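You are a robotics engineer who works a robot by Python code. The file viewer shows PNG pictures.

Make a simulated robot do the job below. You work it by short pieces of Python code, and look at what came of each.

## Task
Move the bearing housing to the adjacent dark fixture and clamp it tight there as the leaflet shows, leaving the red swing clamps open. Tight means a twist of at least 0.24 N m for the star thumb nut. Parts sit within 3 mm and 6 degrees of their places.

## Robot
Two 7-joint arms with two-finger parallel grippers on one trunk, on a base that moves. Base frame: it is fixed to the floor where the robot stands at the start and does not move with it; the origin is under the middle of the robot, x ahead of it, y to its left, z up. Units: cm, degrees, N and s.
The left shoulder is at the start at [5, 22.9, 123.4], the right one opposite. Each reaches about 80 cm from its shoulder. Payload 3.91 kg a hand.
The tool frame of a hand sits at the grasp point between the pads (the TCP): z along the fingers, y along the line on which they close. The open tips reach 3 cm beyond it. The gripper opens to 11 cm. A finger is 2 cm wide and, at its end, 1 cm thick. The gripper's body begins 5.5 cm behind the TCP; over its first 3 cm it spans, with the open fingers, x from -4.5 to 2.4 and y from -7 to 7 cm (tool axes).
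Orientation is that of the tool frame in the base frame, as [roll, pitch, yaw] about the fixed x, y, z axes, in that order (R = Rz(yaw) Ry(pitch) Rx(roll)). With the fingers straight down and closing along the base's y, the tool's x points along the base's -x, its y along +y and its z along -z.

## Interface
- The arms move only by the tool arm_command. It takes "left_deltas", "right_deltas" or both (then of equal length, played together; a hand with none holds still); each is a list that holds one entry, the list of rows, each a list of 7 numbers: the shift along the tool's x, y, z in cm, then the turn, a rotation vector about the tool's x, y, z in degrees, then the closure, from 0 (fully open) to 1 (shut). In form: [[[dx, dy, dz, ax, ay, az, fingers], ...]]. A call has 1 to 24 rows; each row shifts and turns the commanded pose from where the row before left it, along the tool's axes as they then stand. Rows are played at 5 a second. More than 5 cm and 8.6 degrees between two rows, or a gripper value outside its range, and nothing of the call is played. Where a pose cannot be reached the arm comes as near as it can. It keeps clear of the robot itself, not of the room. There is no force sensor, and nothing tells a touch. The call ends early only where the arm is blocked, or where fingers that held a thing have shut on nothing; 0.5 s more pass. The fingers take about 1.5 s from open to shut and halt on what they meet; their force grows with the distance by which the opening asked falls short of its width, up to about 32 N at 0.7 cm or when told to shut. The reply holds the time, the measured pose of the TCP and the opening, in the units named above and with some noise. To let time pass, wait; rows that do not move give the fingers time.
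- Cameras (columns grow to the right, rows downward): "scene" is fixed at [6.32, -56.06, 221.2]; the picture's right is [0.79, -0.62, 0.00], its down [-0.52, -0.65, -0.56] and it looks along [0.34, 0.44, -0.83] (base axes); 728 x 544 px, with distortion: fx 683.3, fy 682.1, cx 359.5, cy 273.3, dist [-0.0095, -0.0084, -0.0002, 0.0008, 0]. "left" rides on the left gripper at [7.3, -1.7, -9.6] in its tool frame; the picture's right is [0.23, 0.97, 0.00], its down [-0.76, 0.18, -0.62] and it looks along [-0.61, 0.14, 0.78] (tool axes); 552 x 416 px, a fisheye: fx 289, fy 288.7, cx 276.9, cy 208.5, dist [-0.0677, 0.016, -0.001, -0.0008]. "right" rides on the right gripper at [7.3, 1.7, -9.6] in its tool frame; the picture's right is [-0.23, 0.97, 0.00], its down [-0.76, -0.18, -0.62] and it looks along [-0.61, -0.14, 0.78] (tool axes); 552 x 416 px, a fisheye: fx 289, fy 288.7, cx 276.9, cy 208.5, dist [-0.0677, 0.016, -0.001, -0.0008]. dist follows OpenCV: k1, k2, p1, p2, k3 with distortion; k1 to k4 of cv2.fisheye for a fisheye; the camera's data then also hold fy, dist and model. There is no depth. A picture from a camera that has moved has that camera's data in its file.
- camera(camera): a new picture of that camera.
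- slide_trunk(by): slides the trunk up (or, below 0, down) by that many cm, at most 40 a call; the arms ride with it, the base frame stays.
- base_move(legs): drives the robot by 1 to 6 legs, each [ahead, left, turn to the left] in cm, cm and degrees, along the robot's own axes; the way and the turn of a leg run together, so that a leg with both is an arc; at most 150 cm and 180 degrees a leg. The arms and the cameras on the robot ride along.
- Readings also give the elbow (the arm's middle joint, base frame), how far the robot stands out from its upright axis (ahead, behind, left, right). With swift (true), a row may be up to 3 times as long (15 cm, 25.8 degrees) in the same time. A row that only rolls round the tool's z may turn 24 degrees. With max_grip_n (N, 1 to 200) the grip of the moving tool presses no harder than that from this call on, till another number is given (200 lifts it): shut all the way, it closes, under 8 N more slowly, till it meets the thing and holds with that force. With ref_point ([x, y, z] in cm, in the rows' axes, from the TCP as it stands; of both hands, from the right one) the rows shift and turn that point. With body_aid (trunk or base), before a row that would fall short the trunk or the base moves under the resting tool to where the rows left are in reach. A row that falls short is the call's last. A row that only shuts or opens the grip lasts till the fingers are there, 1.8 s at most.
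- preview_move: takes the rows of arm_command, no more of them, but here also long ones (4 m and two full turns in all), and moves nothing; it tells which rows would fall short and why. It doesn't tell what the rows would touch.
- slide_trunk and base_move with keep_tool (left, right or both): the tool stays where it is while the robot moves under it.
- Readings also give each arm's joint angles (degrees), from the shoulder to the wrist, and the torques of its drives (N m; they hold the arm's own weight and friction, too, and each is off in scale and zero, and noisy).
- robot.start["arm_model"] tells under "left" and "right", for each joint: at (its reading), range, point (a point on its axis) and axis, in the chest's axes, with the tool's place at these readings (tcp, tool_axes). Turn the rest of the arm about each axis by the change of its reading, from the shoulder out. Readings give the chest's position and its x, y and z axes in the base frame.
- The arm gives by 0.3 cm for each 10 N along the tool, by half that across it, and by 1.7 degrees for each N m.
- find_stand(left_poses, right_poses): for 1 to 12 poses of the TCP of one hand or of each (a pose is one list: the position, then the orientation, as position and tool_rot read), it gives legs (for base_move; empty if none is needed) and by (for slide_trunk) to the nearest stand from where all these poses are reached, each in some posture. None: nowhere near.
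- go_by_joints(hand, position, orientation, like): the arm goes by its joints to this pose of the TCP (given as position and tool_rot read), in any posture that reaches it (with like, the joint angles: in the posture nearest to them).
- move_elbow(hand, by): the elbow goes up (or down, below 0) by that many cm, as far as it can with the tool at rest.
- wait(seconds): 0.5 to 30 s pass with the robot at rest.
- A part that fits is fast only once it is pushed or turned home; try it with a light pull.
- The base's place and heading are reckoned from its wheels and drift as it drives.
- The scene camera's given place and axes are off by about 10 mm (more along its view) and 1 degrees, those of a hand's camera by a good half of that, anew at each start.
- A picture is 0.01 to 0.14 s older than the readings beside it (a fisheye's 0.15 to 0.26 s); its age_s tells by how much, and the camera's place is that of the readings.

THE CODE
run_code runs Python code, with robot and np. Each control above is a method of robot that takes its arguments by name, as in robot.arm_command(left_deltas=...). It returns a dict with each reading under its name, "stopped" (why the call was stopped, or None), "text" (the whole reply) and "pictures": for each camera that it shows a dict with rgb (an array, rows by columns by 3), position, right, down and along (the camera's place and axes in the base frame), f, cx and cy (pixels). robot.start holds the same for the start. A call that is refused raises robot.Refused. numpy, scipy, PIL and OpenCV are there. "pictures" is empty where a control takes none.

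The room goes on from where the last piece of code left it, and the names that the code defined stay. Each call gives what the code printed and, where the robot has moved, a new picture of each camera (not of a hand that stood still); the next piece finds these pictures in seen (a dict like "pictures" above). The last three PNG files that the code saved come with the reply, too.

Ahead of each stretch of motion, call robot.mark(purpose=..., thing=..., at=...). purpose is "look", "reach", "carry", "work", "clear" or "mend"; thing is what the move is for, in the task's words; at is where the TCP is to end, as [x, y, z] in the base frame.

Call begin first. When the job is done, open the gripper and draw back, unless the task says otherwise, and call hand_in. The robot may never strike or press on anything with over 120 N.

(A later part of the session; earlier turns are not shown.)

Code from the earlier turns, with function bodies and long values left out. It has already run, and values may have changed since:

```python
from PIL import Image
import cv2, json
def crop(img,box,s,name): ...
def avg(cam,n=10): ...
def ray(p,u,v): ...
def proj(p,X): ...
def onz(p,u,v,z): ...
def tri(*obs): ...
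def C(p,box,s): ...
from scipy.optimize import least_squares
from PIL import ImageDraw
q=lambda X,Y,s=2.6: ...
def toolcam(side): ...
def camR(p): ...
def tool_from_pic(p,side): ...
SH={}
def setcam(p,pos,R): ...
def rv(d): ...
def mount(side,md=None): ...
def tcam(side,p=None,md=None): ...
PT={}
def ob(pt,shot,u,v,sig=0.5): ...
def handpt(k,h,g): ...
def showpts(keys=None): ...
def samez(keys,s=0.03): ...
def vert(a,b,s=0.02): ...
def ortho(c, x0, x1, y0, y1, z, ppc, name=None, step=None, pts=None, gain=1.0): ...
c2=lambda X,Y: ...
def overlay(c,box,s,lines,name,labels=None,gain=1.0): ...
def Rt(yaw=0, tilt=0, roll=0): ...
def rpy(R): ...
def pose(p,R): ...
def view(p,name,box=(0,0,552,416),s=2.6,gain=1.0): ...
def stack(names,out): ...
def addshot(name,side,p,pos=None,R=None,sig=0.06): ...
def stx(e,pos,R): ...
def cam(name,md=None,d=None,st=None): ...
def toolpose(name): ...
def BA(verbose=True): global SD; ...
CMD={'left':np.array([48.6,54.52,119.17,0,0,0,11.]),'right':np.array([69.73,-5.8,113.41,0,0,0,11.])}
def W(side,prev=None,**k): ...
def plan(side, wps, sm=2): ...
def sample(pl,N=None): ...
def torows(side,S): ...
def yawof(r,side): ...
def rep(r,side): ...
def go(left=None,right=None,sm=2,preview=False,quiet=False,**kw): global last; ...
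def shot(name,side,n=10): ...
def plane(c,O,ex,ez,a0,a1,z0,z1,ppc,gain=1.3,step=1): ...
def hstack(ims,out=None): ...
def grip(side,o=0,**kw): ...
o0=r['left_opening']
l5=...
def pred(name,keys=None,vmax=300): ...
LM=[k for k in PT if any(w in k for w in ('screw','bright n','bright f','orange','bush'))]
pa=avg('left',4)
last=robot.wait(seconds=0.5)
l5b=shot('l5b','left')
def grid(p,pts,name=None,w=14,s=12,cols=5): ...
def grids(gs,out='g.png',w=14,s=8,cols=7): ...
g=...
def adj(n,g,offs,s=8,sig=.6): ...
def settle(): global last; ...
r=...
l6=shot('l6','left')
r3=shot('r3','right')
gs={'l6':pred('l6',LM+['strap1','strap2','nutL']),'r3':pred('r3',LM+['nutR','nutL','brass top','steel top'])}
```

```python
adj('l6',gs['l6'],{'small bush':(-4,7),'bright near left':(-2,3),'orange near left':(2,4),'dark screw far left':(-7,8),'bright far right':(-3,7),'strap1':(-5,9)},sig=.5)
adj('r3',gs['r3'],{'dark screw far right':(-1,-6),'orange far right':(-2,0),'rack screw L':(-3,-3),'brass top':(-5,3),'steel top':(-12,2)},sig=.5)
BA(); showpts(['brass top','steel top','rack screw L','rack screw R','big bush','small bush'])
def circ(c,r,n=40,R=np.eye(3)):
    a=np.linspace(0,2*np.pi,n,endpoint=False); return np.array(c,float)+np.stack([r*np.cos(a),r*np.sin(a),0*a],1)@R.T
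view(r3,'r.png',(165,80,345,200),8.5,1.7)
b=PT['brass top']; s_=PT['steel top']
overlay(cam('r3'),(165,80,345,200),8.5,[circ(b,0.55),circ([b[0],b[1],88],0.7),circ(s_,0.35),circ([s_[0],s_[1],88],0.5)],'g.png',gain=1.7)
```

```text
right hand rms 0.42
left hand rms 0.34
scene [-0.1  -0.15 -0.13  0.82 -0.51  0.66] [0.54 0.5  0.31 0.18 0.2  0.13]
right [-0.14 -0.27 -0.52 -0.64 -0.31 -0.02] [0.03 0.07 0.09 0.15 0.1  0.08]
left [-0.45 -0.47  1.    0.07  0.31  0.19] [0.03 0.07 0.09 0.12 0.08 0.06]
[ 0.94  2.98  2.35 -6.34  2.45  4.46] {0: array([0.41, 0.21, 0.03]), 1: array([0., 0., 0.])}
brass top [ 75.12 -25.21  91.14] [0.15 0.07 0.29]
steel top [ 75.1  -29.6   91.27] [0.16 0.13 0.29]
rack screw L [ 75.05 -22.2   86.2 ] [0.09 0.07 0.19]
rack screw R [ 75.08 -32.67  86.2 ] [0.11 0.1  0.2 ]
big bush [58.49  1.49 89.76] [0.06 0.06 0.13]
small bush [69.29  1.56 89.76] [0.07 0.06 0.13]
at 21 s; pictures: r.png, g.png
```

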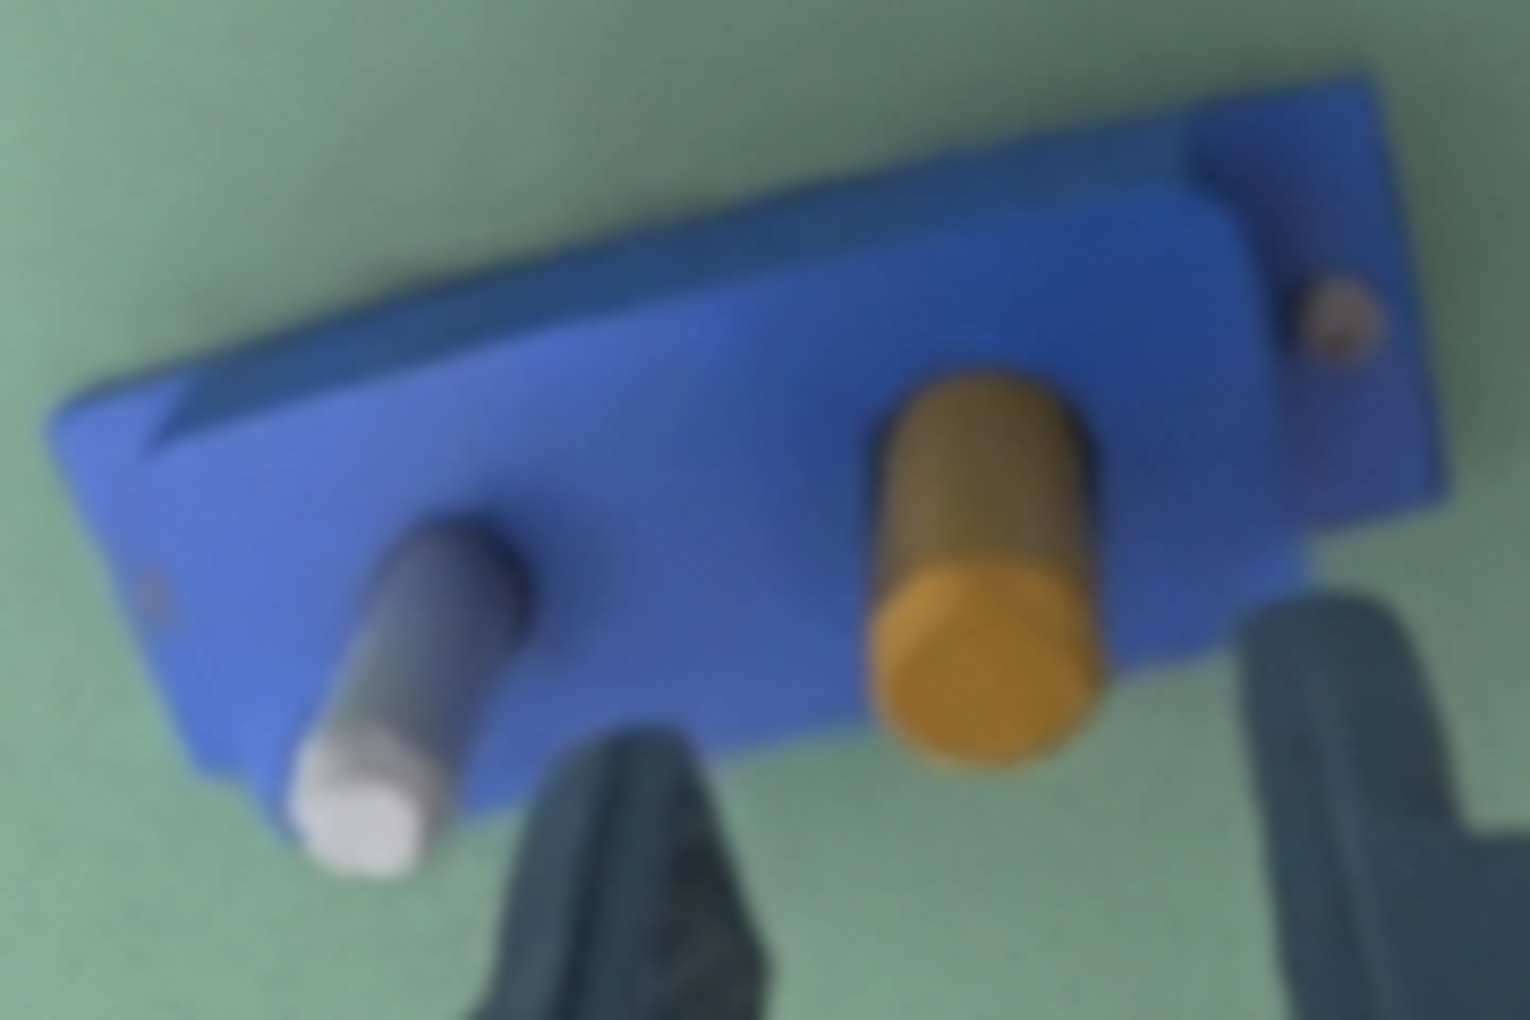

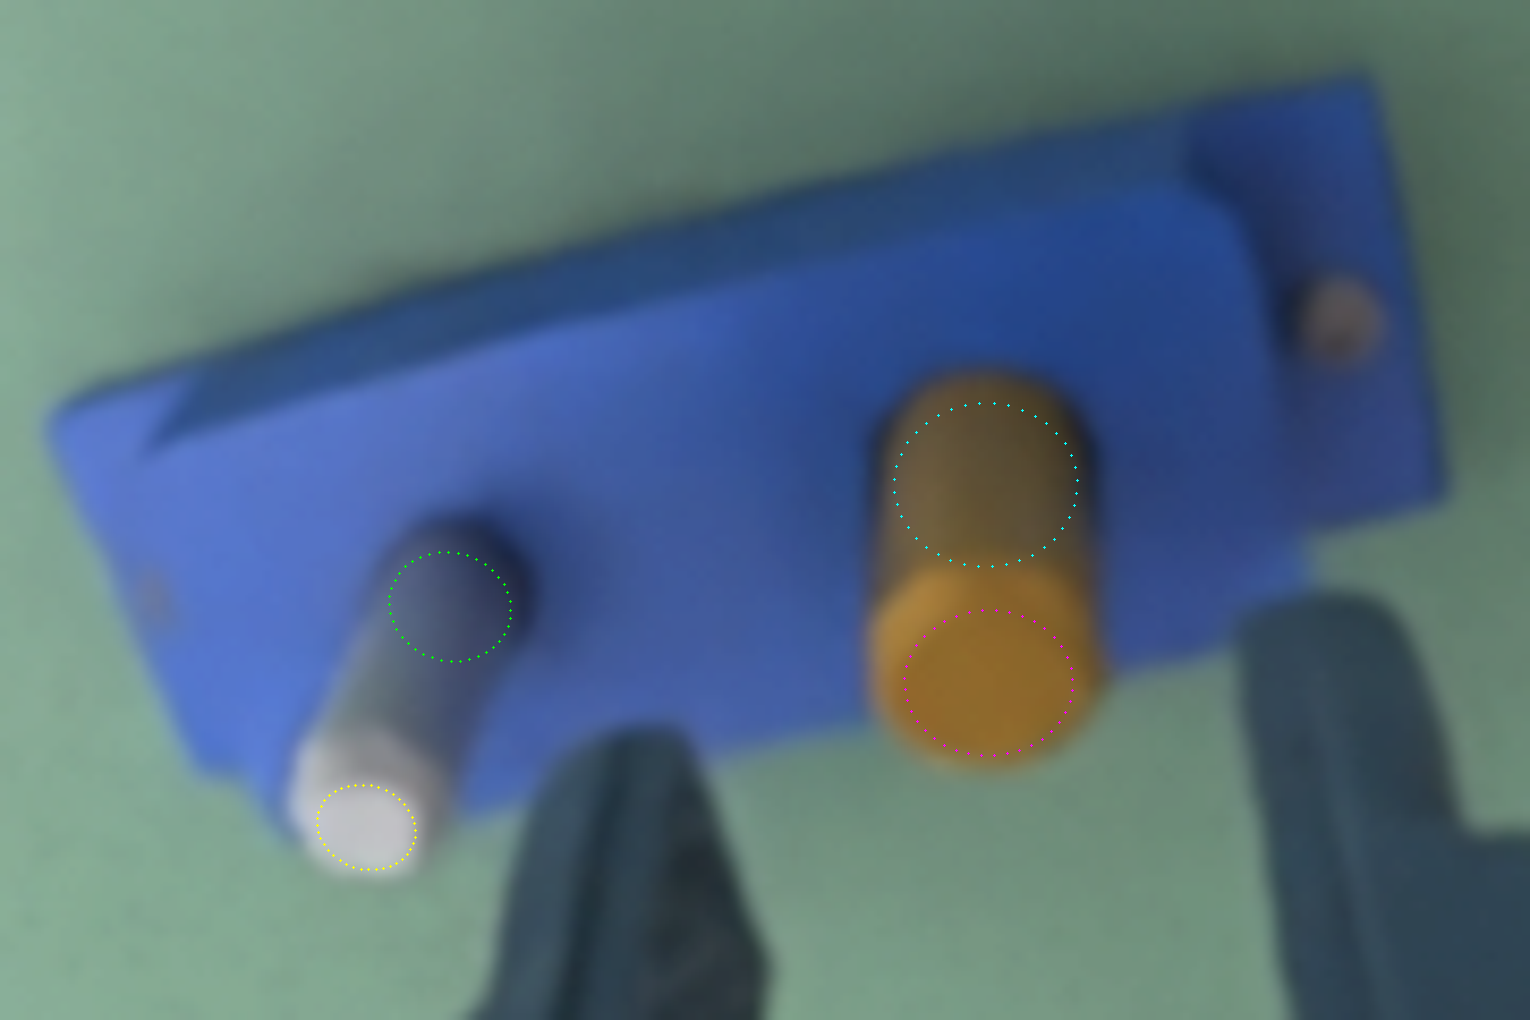

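```python
robot.mark(purpose='reach',thing='brass pin',at=[75.1,-25.25,92.35])
r=go(right=[dict(p=[75.1,-25.25,92.35],v=2)],sm=1.5)
r=grip('right')
r4=shot('r4','right')
if 1.2<r['right_opening']<1.8:
    robot.mark(purpose='carry',thing='brass pin',at=[58.49,1.49,97.6])
    mv=[dict(z=95.5,v=1.5),dict(z=101,v=3),dict(p=[70,-17,103]),dict(p=[58.49,-2,103]),dict(p=[58.49,1.49,101],v=3),dict(z=97.6,v=2)]
    go(right=mv,preview=True); r=go(right=mv); settle()
    r5=shot('r5','right')
    view(r4,'l.png',(200,100,360,230),7,1.7); view(r5,'r.png',(0,0,552,310),2.6,1.3)
    gs={'r5':pred('r5',LM+['stud R top','stud L top'])}; grids(gs)
```

```text
right cmd [ 75.1  -25.25  92.35   0.     0.     0.     3.2 ] err [ 0.09 -0.02  0.  ] [ 0.  -0.3  0.1] open 3.23 
   q [73.5, 43.7, -85.8, 76.5, -99.8, 80.4, -146.8] tq [13.61, 1.04, 7.92, 2.02, 0.06, -0.03, -0.14] stop None
right cmd [ 75.1  -25.25  92.35   0.     0.     0.     0.  ] err [ 0.09 -0.02 -0.01] [ 0.  -0.3  0.1] open 1.46 
   q [73.5, 43.7, -85.8, 76.5, -99.8, 80.3, -146.8] tq [13.87, 0.47, 8.32, 2.22, 0.12, 0.0, -0.2] stop None
r4 pic-cmd [array([-0.01, -0.02, -0.  ])] read-cmd [ 0.09 -0.02 -0.01] rot [-0.03  0.2  -0.16]
16 every row is in reach
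right cmd [58.49  1.49 97.6   0.    0.    0.    0.  ] err [0.   0.05 0.08] [ 0.  -0.3  0.1] open 1.46 
   q [77.9, 20.0, -89.6, 108.5, -101.7, 90.1, -91.5] tq [12.93, 0.08, 9.03, 2.91, 0.16, 0.03, -0.14] stop None
r5 pic-cmd [array([-0.07, -0.09,  0.04])] read-cmd [0.   0.04 0.11] rot [-0.06  0.28 -0.12]
at 27 s; pictures: scene, right, l.png, r.png, g.png
```

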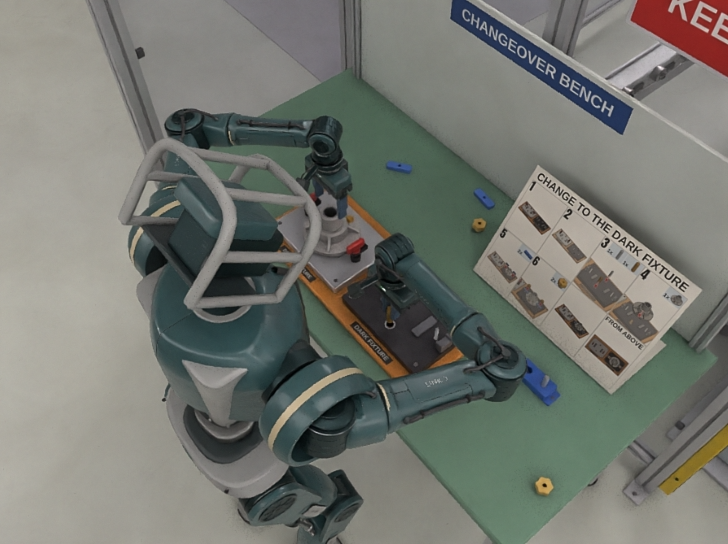

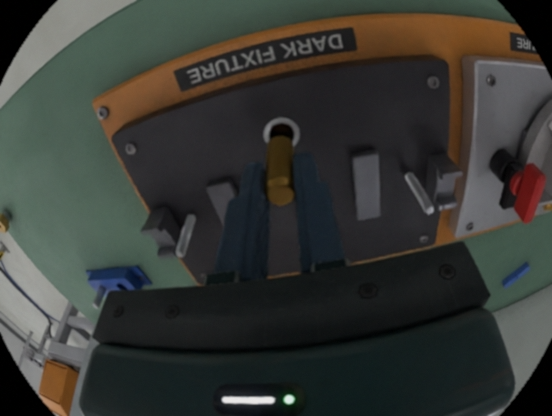

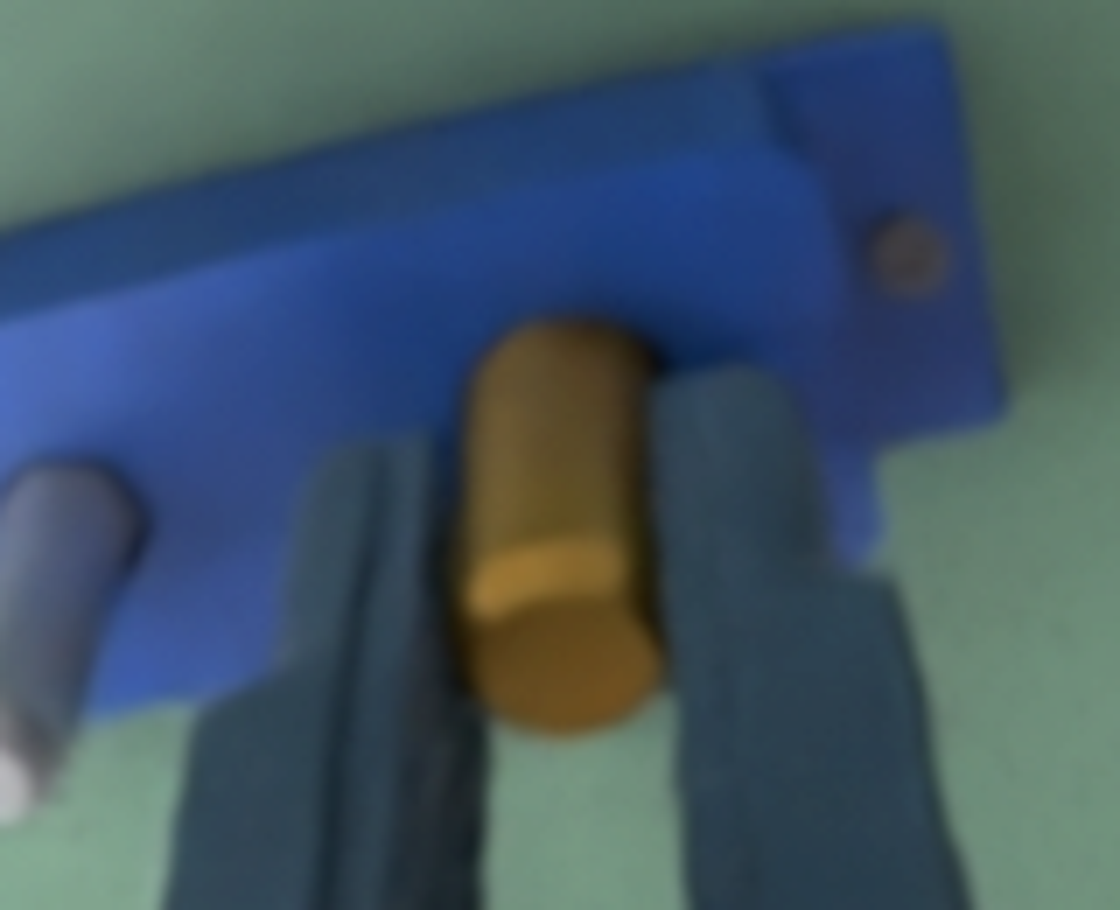

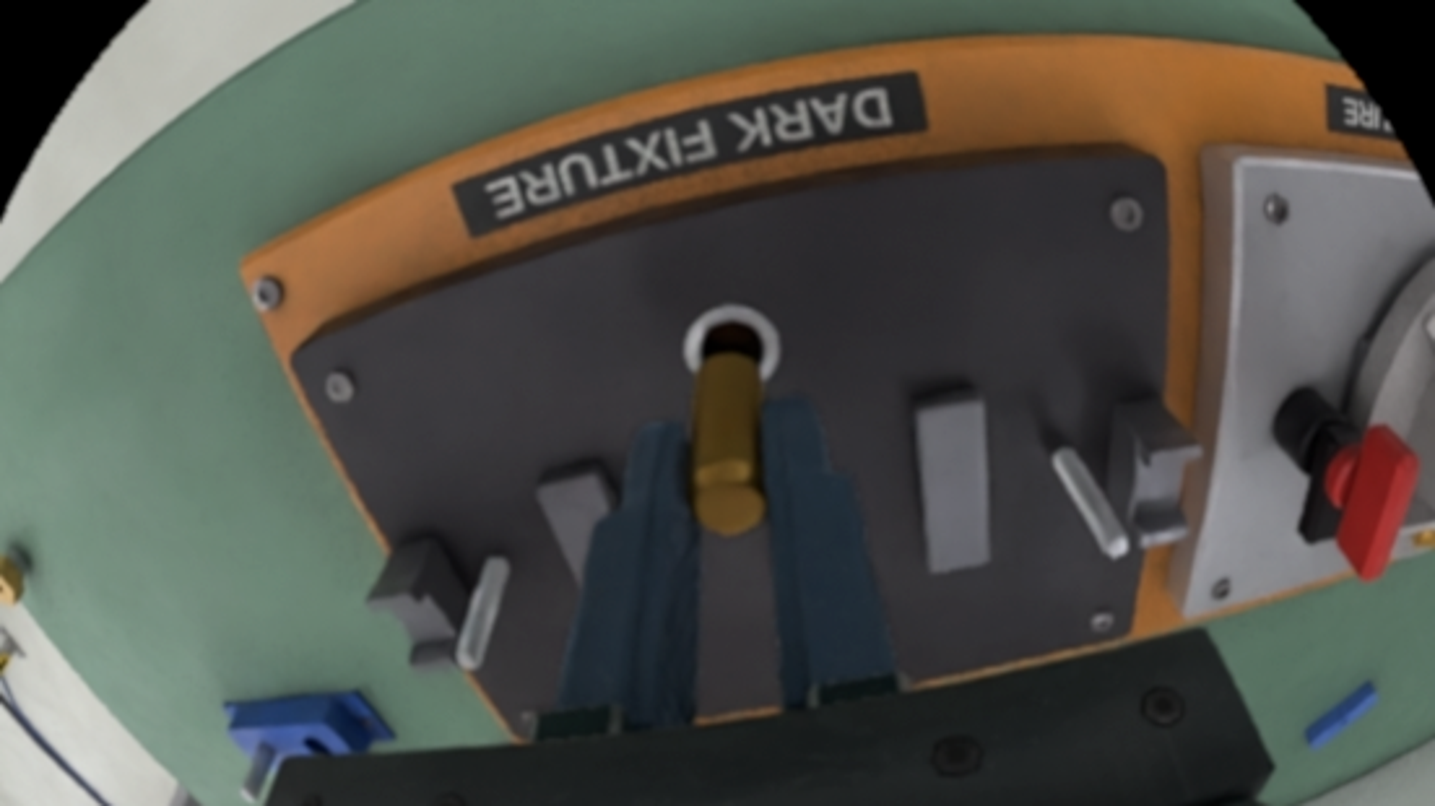

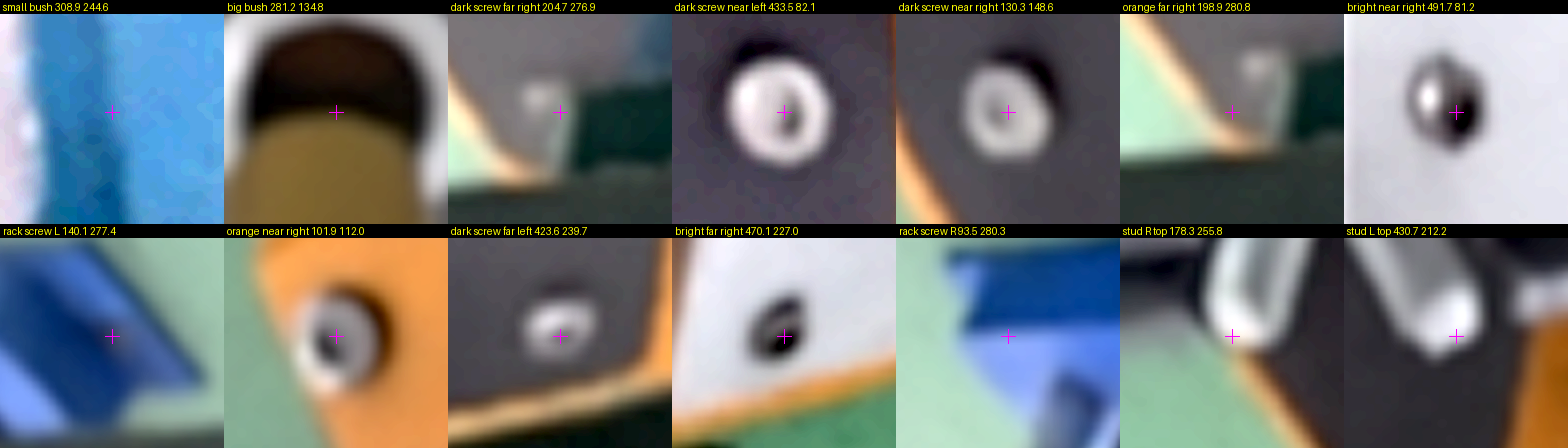

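```python
from scipy.ndimage import map_coordinates, gaussian_filter
def edgefit(c,cen,r,arcs,chan=lambda a:a.mean(2),sign=-1,span=0.3,fixr=False,R=np.eye(3),n=60,it=3):
    # fit a circle in the plane through cen to the radial edge (sign -1: darker outward); arcs in degrees
    img=chan(c['rgb'].astype(float)); cen=np.array(cen,float)
    ang=np.radians(np.concatenate([np.linspace(a,b,max(3,int(n*(b-a)/360))) for a,b in arcs])); U=np.stack([np.cos(ang),np.sin(ang),0*ang],1)
    for _ in range(it):
        P=[]
        for u in U:
            rr=np.linspace(r-span,r+span,61); uv=proj(c,cen+np.outer(rr,R@u))
            gr_=sign*np.gradient(gaussian_filter(map_coordinates(img,[uv[:,1],uv[:,0]],order=3),1.5)); i=np.argmax(gr_)
            w=np.clip(gr_-0.6*gr_[i],0,None)*(abs(np.arange(61)-i)<12)
            if w.sum()>0: P.append(u[:2]*(w@rr)/w.sum())
        P=np.array(P)
        f=lambda x:np.hypot(*(P-x[:2]).T)-(r if fixr else x[2])
        x=least_squares(f,[0,0,r],loss='soft_l1',f_scale=0.02).x; e=f(x)
        cen=cen+R@[x[0],x[1],0]; r=r if fixr else x[2]
    return cen.round(3),round(float(r),3),round(float(np.median(abs(e))),3)
c5=cam('r5')
o=edgefit(c5,PT['big bush'],1.3,[(70,300)]); i_=edgefit(c5,PT['big bush'],0.85,[(100,280)],sign=1); print(o,i_)
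ob('big bush','r5',*proj(c5,o[0])[0],0.4)
adj('r5',gs['r5'],{'dark screw near left':(-5,0),'dark screw near right':(0,-2),'bright near right':(-10,-8),'orange near right':(0,5),'dark screw far left':(-1,-8),'bright far right':(-6,-7)},sig=.5)
BA(); showpts(['big bush','small bush']); print(toolpose('r5')[0],SH['r5']['d'].round(2))
T=tcam('right',r5)
def intool(name,X):
    p,R=toolpose(name); return R.T@(np.array(X)-p)
print('bush in tool',intool('r5',PT['big bush']))
yel=lambda a:a[...,0]-a[...,2]
for z in (1.0,1.15,1.3): print(z,edgefit(T,[0,0,z],0.6,[(100,260)],yel))
for z in (5.4,5.8,6.2): print(z,edgefit(T,[0,0,z],0.8,[(-50,70)],yel))
overlay(T,(240,105,320,215),11,[circ([0,0,1.15],0.6),circ([0,0,1.55],0.8),circ([0,0,5.8],0.8),circ(intool('r5',PT['big bush']),0.85)],'g.png',gain=2)
s2=avg('scene',12); addshot('s2','scene',s2); p,R=toolpose('r5')
overlay(cam('s2'),(365,290,415,340),20,[[p+R@[0,0,z] for z in (3,4,5,6,7)],circ(p+R@[0,0,6.15],0.6),circ(PT['big bush'],1.3)],'s.png',gain=2)
```

```text
(array([58.423,  1.506, 89.757]), 1.226, 0.009) (array([58.444,  1.496, 89.757]), 0.823, 0.01)
right hand rms 0.40
left hand rms 0.33
scene [-0.14 -0.12 -0.09  0.83 -0.5   0.67] [0.53 0.5  0.3  0.18 0.2  0.12]
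right [-0.14 -0.27 -0.52 -0.66 -0.3  -0.01] [0.03 0.07 0.09 0.14 0.1  0.07]
left [-0.45 -0.47  1.    0.07  0.33  0.18] [0.03 0.07 0.09 0.12 0.08 0.06]
[ 0.94  2.98  2.35 -6.34  2.45  4.47] {0: array([0.4 , 0.2 , 0.06]), 1: array([0., 0., 0.])}
big bush [58.48  1.51 89.74] [0.06 0.05 0.13]
small bush [69.29  1.56 89.74] [0.06 0.05 0.13]
[58.46839161  1.47567178 97.72760805] [ 0.01  0.01  0.05  0.02 -0.01 -0.02]
bush in tool [-0.0530092   0.03706646  7.98620115]
1.0 (array([ 0.067, -0.035,  1.   ]), 0.647, 0.007)
1.15 (array([-0.041, -0.059,  1.15 ]), 0.656, 0.007)
1.3 (array([-0.148, -0.083,  1.3  ]), 0.665, 0.007)
5.4 (array([0.369, 0.058, 5.4  ]), 0.71, 0.008)
5.8 (array([0.174, 0.015, 5.8  ]), 0.728, 0.009)
6.2 (array([-0.025, -0.027,  6.2  ]), 0.749, 0.01)
at 27 s; pictures: g.png, s.png
```

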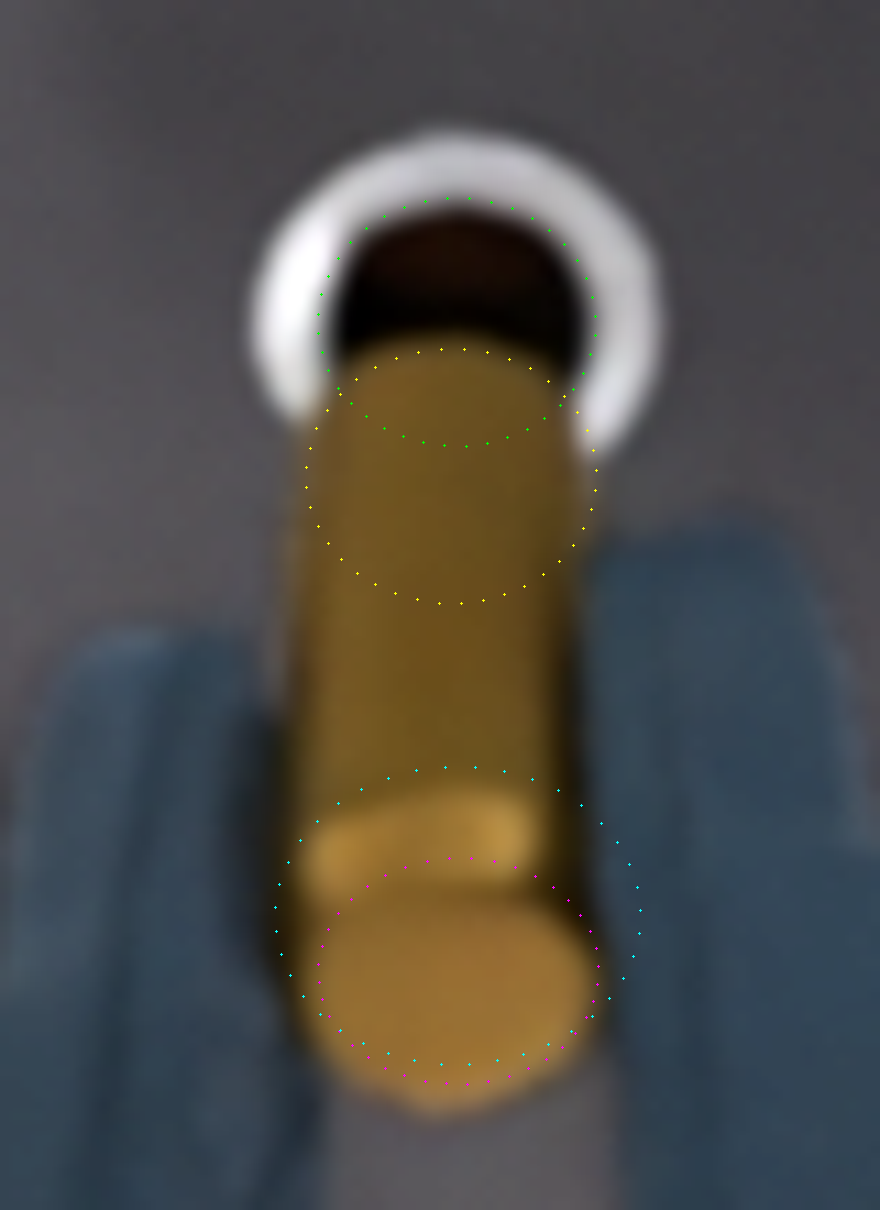

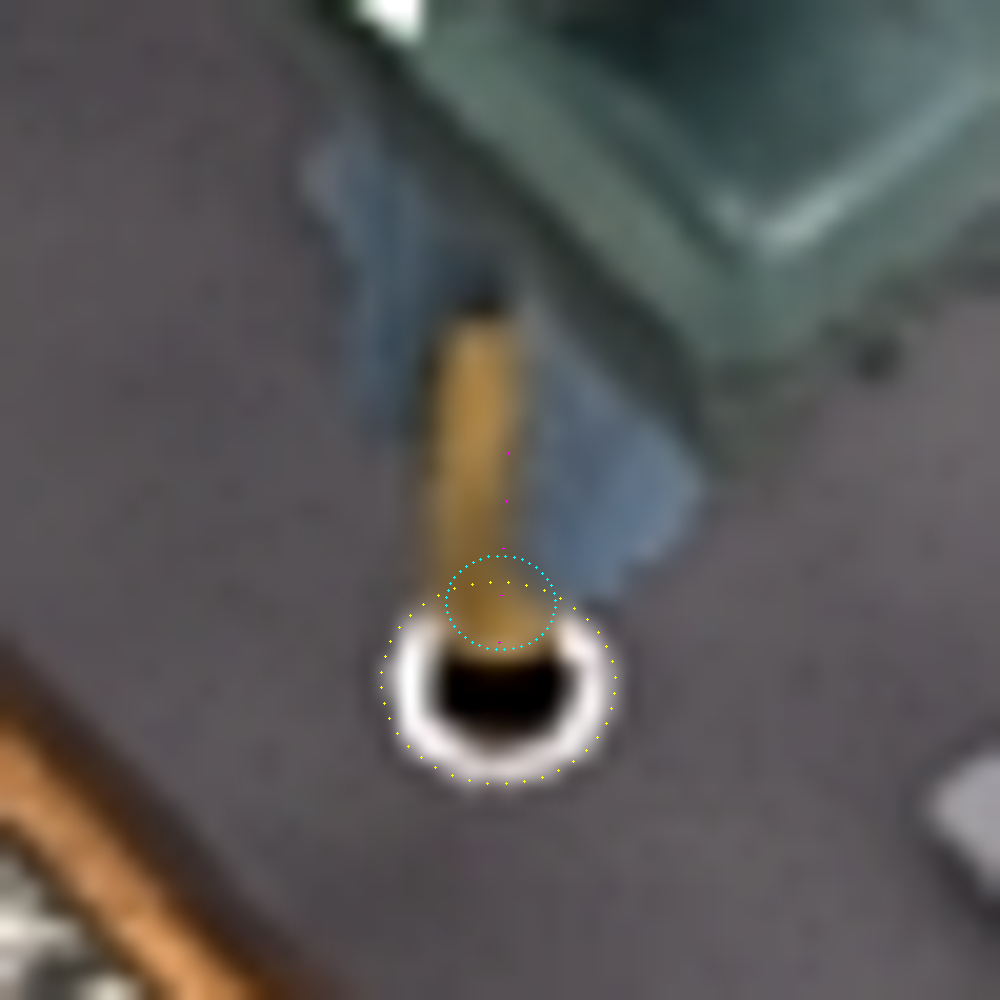

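```python
AM=robot.start['arm_model']
def fk(side,qd):
    m=AM[side]; R=np.eye(3); t=np.zeros(3); ps=[];ax=[]
    for a,p,q0,q1 in zip(m['axis'],m['point'],m['at'],qd):
        a=np.array(a);p=np.array(p); ps.append(R@p+t); ax.append(R@a)
        Q=rv(a*(q1-q0)); t=R@(p-Q@p)+t; R=R@Q
    return R@np.array(m['tcp'])+t,R@np.array(m['tool_axes']).T,np.array(ps),np.array(ax)
def force(side,r,ref):
    p,R,ps,ax=fk(side,r[side+'_joint angles']); p=p+R@[0,0,3]
    Jt=np.cross(ax,(p-ps)/100); dt=np.array(r[side+'_joint torques'])-ref[side+'_joint torques']
    w=1/np.array([.5,.5,.35,.35,.15,.15,.1])
    F_=np.linalg.lstsq(Jt*w[:,None],dt*w,rcond=None)[0]
    return (np.array(r['chest axes']).T@F_).round(1)
def step(side,ref,sm=1,**k):
    k.setdefault('v',0.6); r=go(**{side:[k]},sm=sm,quiet=True); F_=force(side,r,ref)
    print('cmd',CMD[side][:4].round(2),'err',(np.array(r[side+'_position'])-CMD[side][:3]).round(2),(yawof(r,side)-CMD[side][3:6]).round(1),'F',F_,'t7',r[side+'_joint torques'][6],'open',r[side+'_opening'])
    return F_
ref=last
robot.mark(purpose='work',thing='brass pin into the near bush',at=[58.51,1.55,93.9])
F_=step('right',ref,p=[58.51,1.55,95.5],v=0.7)
if F_[2]>-7:
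    F_=step('right',ref,z=93.9)
r6=shot('r6','right'); view(r6,'r.png',(200,100,360,230),7,1.7)
```

```text
cmd [58.51  1.55 95.5   0.  ] err [-0.03 -0.1   0.05] [ 0.  -0.2  0. ] F [-2.2  1.2 -0.9] t7 -0.13 open 1.46
cmd [58.51  1.55 93.9   0.  ] err [ 0.08 -0.1  -0.13] [ 0.  -0.3  0.1] F [-1.5  0.9 -0.7] t7 -0.19 open 1.46
r6 pic-cmd [array([-0.11, -0.03,  0.1 ])] read-cmd [ 0.08 -0.1  -0.13] rot [-0.04  0.17  0.05]
at 30 s; pictures: scene, right, r.png
```

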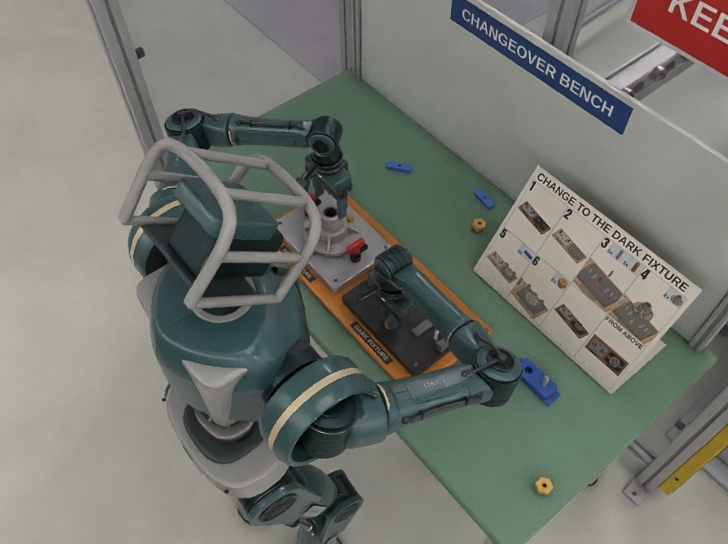

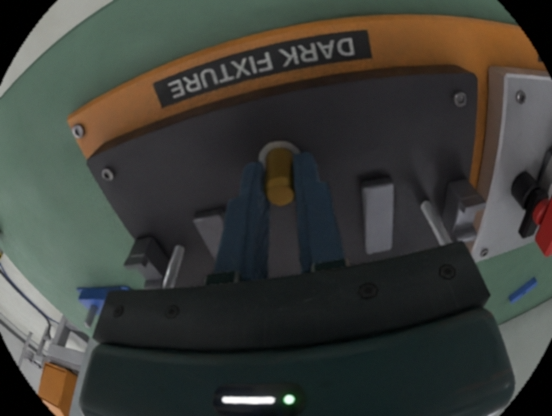

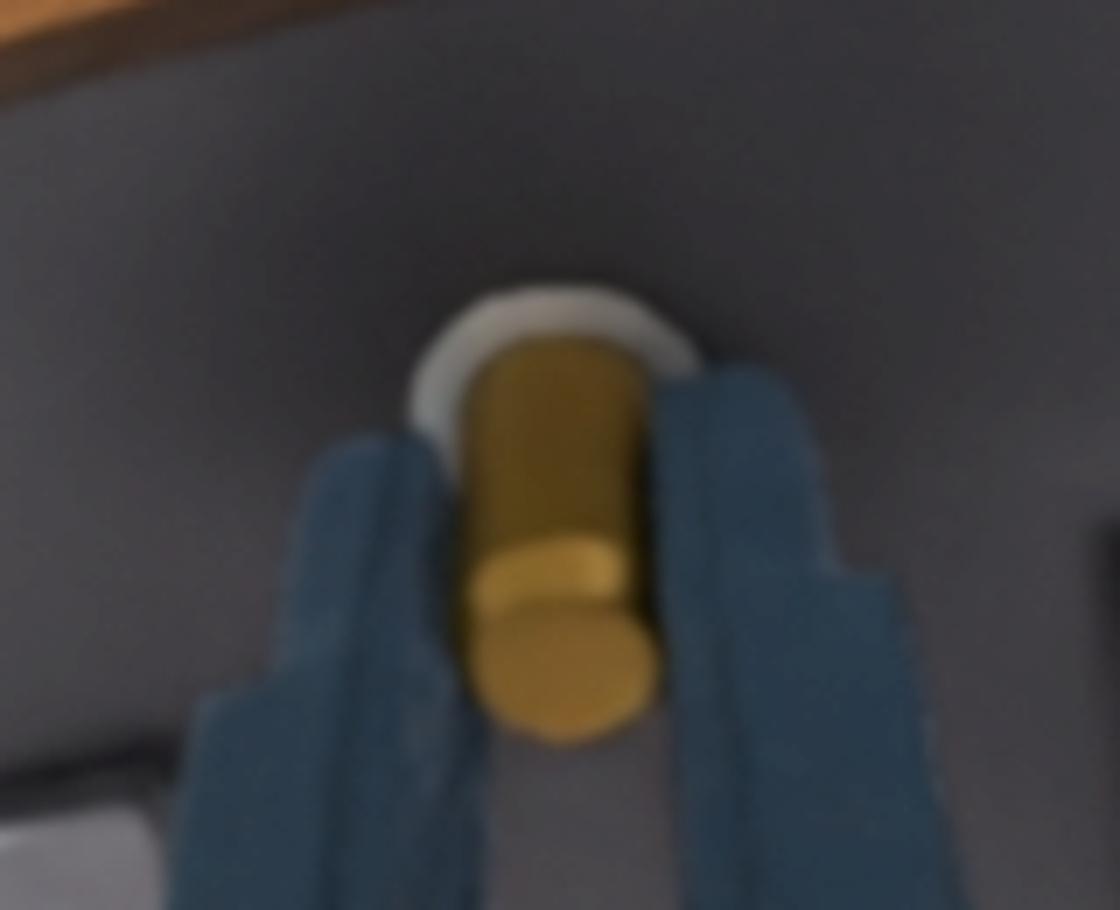

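```python
for z in (93.5,93.2):
    F_=step('right',ref,z=z)
    if F_[2]<-6: break
```

```text
cmd [58.51  1.55 93.5   0.  ] err [-0.01 -0.06  0.3 ] [ 0.  -0.2  0. ] F [-1.7  2.4 -7.2] t7 -0.2 open 1.46
at 31 s; pictures: scene
```

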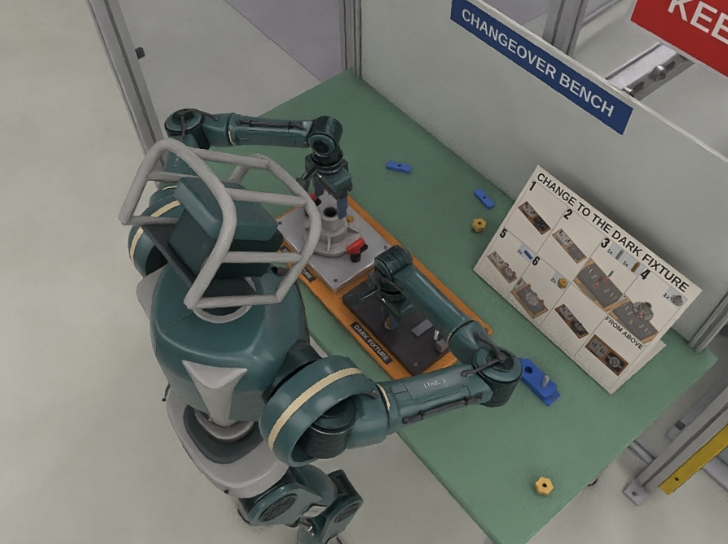

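```python
F_=step('right',ref,z=93.2)
r7=shot('r7','right')
view(r7,'r.png',(200,100,360,230),5,1.7)
# pin tops in the bright fixture
print(tri((cam('l2'),316.5,227.6),(cam('l4'),182.6,250.5)))
g={'l2':{'a':(316.5,227.6)},'l4':{'a':(182.6,250.5)},'l3':{'s':(123.5,46.5)},'l6':{'s':(301,46)},'l5b':{'s':(457,120)}}
hstack([grid(SH[n]['p'],v,None,16,9,1) for n,v in g.items()],'g.png')
```

```text
cmd [58.51  1.55 93.2   0.  ] err [-0.01 -0.06  0.6 ] [ 0.   0.1 -0.1] F [ -1.    3.8 -16.3] t7 -0.24 open 1.46
r7 pic-cmd [array([-0.09, -0.09,  0.6 ])] read-cmd [-0.01 -0.06  0.6 ] rot [-0.14  0.05 -0.09]
(array([69.16, 29.29, 92.22]), [0.02, 0.02])
at 31 s; pictures: scene, r.png, g.png
```

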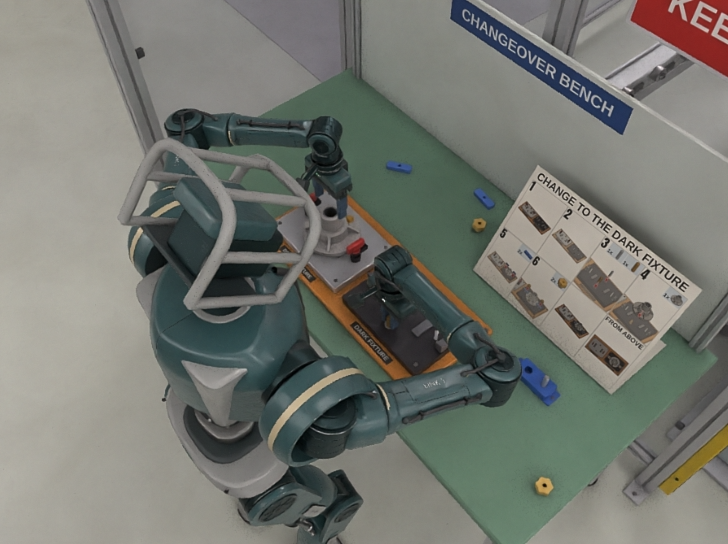

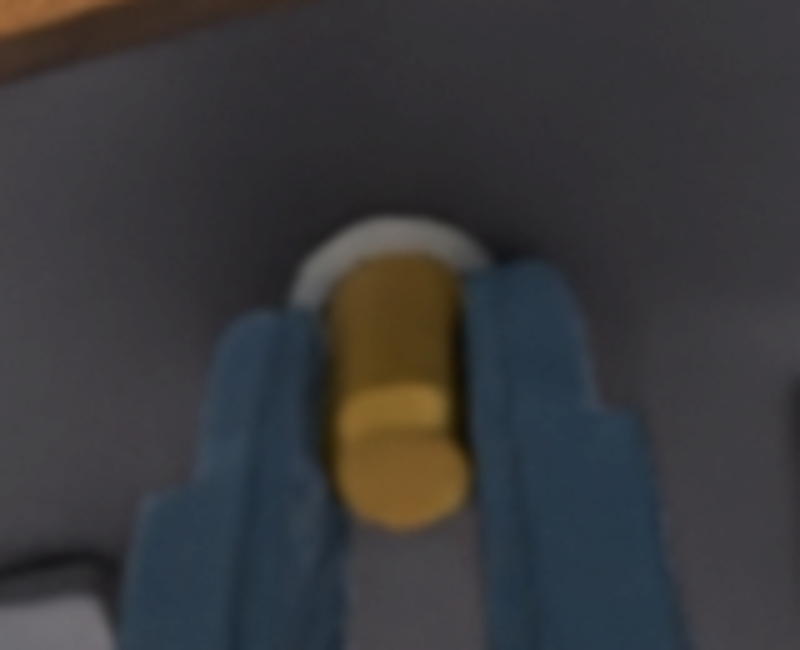

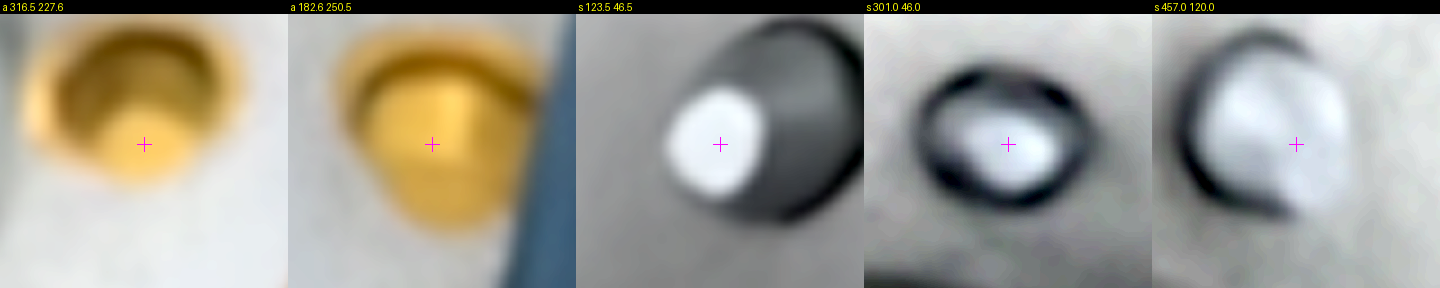

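```python
robot.mark(purpose='clear',thing='brass pin',at=[58.51,1.55,99])
r=go(right=[dict(z=93.8,n=1),dict(o=3,n=2)],sm=0,quiet=True)
robot.mark(purpose='reach',thing='steel pin',at=[75.1,-29.64,92.35])
r=go(right=[dict(z=100.5,v=3.5),dict(p=[68,-16,100.5]),dict(p=[75.1,-29.64,98.5]),dict(z=95,v=2.5),dict(z=92.35,v=1.6)])
ra=avg('right',4)
r=grip('right')
if 0.8<r['right_opening']<1.4:
    robot.mark(purpose='carry',thing='steel pin',at=[69.31,1.6,97.3])
    mv=[dict(z=95.5,v=1.5),dict(z=101,v=3),dict(p=[72,-15,102]),dict(p=[69.31,-1.5,102]),dict(p=[69.31,1.6,100.5],v=3),dict(z=97.3,v=2)]
    r=go(right=mv); settle()
    r8=shot('r8','right')
    view(r8,'r.png',(0,0,552,310),2.6,1.3)
    gs={'r8':pred('r8',LM+['stud R top','stud L top'],270)}; grids(gs)
```

```text
right cmd [ 75.1  -29.64  92.35   0.     0.     0.     3.  ] err [0.   0.11 0.01] [ 0.  -0.1 -0.2] open 2.98 
   q [73.7, 47.7, -86.1, 74.9, -98.5, 79.5, -152.3] tq [13.76, 0.59, 8.05, 2.23, 0.07, 0.0, -0.13] stop None
right cmd [ 75.1  -29.64  92.35   0.     0.     0.     0.  ] err [-0.02  0.08  0.  ] [0.  0.1 0.1] open 1.05 
   q [73.6, 48.0, -86.0, 75.2, -98.5, 79.2, -152.4] tq [13.9, 0.84, 7.98, 1.31, 0.07, 0.05, -0.13] stop None
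right cmd [69.31  1.6  97.3   0.    0.    0.    0.  ] err [-0.01 -0.17 -0.04] [0.  0.1 0.1] open 1.05 
   q [80.2, 14.5, -89.2, 83.2, -99.3, 87.2, -111.1] tq [14.26, -0.45, 8.47, 2.37, 0.13, -0.02, -0.14] stop None
r8 pic-cmd [array([ 0.03, -0.01,  0.06])] read-cmd [-0.01 -0.18 -0.01] rot [ 0.08 -0.18 -0.03]
at 40 s; pictures: scene, right, r.png, g.png
```

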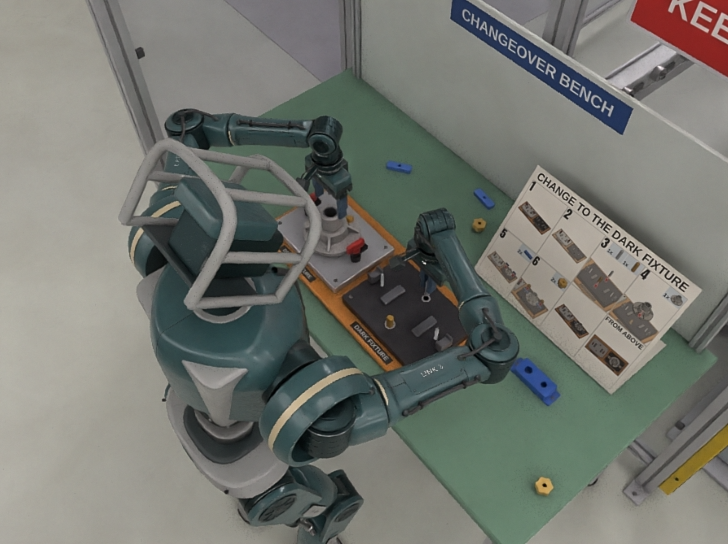

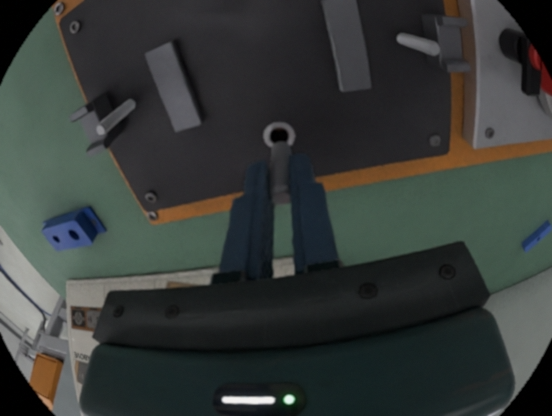

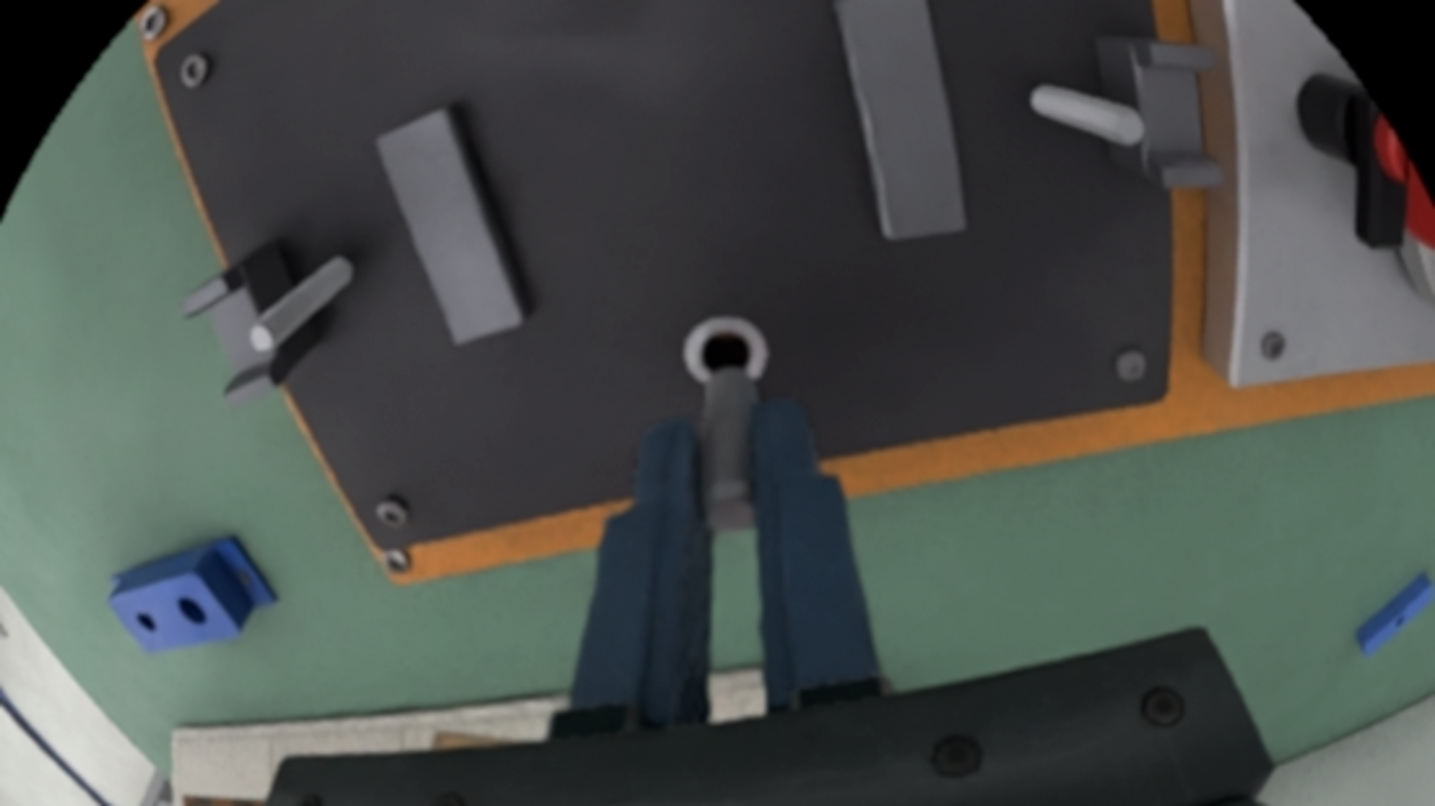

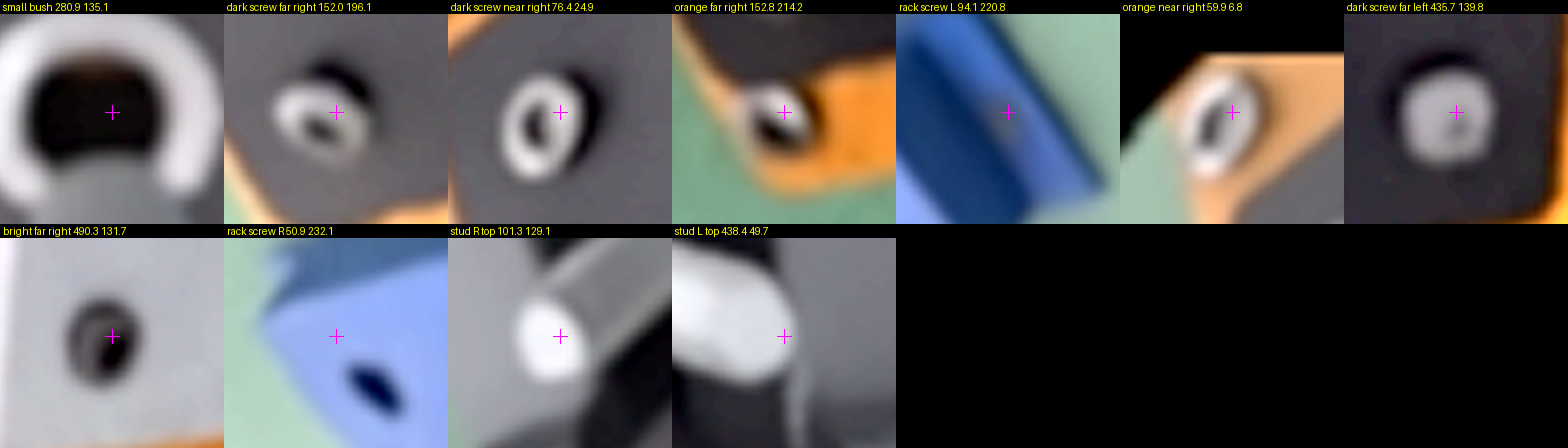

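```python
c8=cam('r8')
o=edgefit(c8,PT['small bush'],1.05,[(60,310)]); i_=edgefit(c8,PT['small bush'],0.63,[(90,290)],sign=1); print(o,i_)
ob('small bush','r8',*proj(c8,o[0])[0],0.4)
adj('r8',gs['r8'],{'dark screw far right':(-15,12),'dark screw near right':(-18,15),'orange far right':(-7,10),'orange near right':(-10,10),'dark screw far left':(-8,6),'bright far right':(-8,7),'stud R top':(-10,3)},sig=.5)
BA(); showpts(['big bush','small bush','stud R top','stud L top']); print(toolpose('r8')[0],SH['r8']['d'].round(2))
T=tcam('right',r8); print('bush in tool',intool('r8',PT['small bush']))
for z in (1.15,): print(z,edgefit(T,[0,0,z],0.42,[(140,240)],lambda a:a[...,0]-a[...,1],fixr=True,span=.2))
for z in (6.2,): print(z,edgefit(T,[0,0,z],0.56,[(-30,50)],fixr=True,span=.2))
overlay(T,(240,105,320,215),10,[circ([0,0,1.15],0.42),circ([0,0,1.55],0.56),circ([0,0,6.2],0.56),circ(intool('r8',PT['small bush']),0.63)],'g.png',gain=2)
```

```text
(array([69.3  ,  1.409, 89.743]), 1.042, 0.008) (array([69.315,  1.412, 89.743]), 0.617, 0.006)
right hand rms 0.40
left hand rms 0.35
scene [-0.14 -0.09 -0.07  0.85 -0.5   0.68] [0.52 0.49 0.29 0.18 0.19 0.12]
right [-0.14 -0.27 -0.53 -0.65 -0.3   0.01] [0.02 0.07 0.09 0.12 0.09 0.07]
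left [-0.45 -0.47  1.    0.06  0.31  0.19] [0.03 0.07 0.09 0.11 0.08 0.06]
[ 0.94  2.98  2.35 -6.34  2.46  4.48] {0: array([0.41, 0.17, 0.07]), 1: array([0., 0., 0.])}
big bush [58.49  1.49 89.76] [0.05 0.04 0.13]
small bush [69.27  1.53 89.76] [0.06 0.04 0.13]
stud R top [63.94 -7.62 94.  ] [0.06 0.1  0.16]
stud L top [63.84 10.66 94.17] [0.12 0.13 0.27]
[69.30129846  1.6117449  97.28099941] [-0.02  0.11 -0.04  0.02  0.01 -0.01]
bush in tool [ 0.05282872 -0.09116864  7.51798827]
1.15 (array([-0.268, -0.063,  1.15 ]), 0.42, 0.016)
6.2 (array([-0.225, -0.057,  6.2  ]), 0.56, 0.004)
at 40 s; pictures: g.png
```

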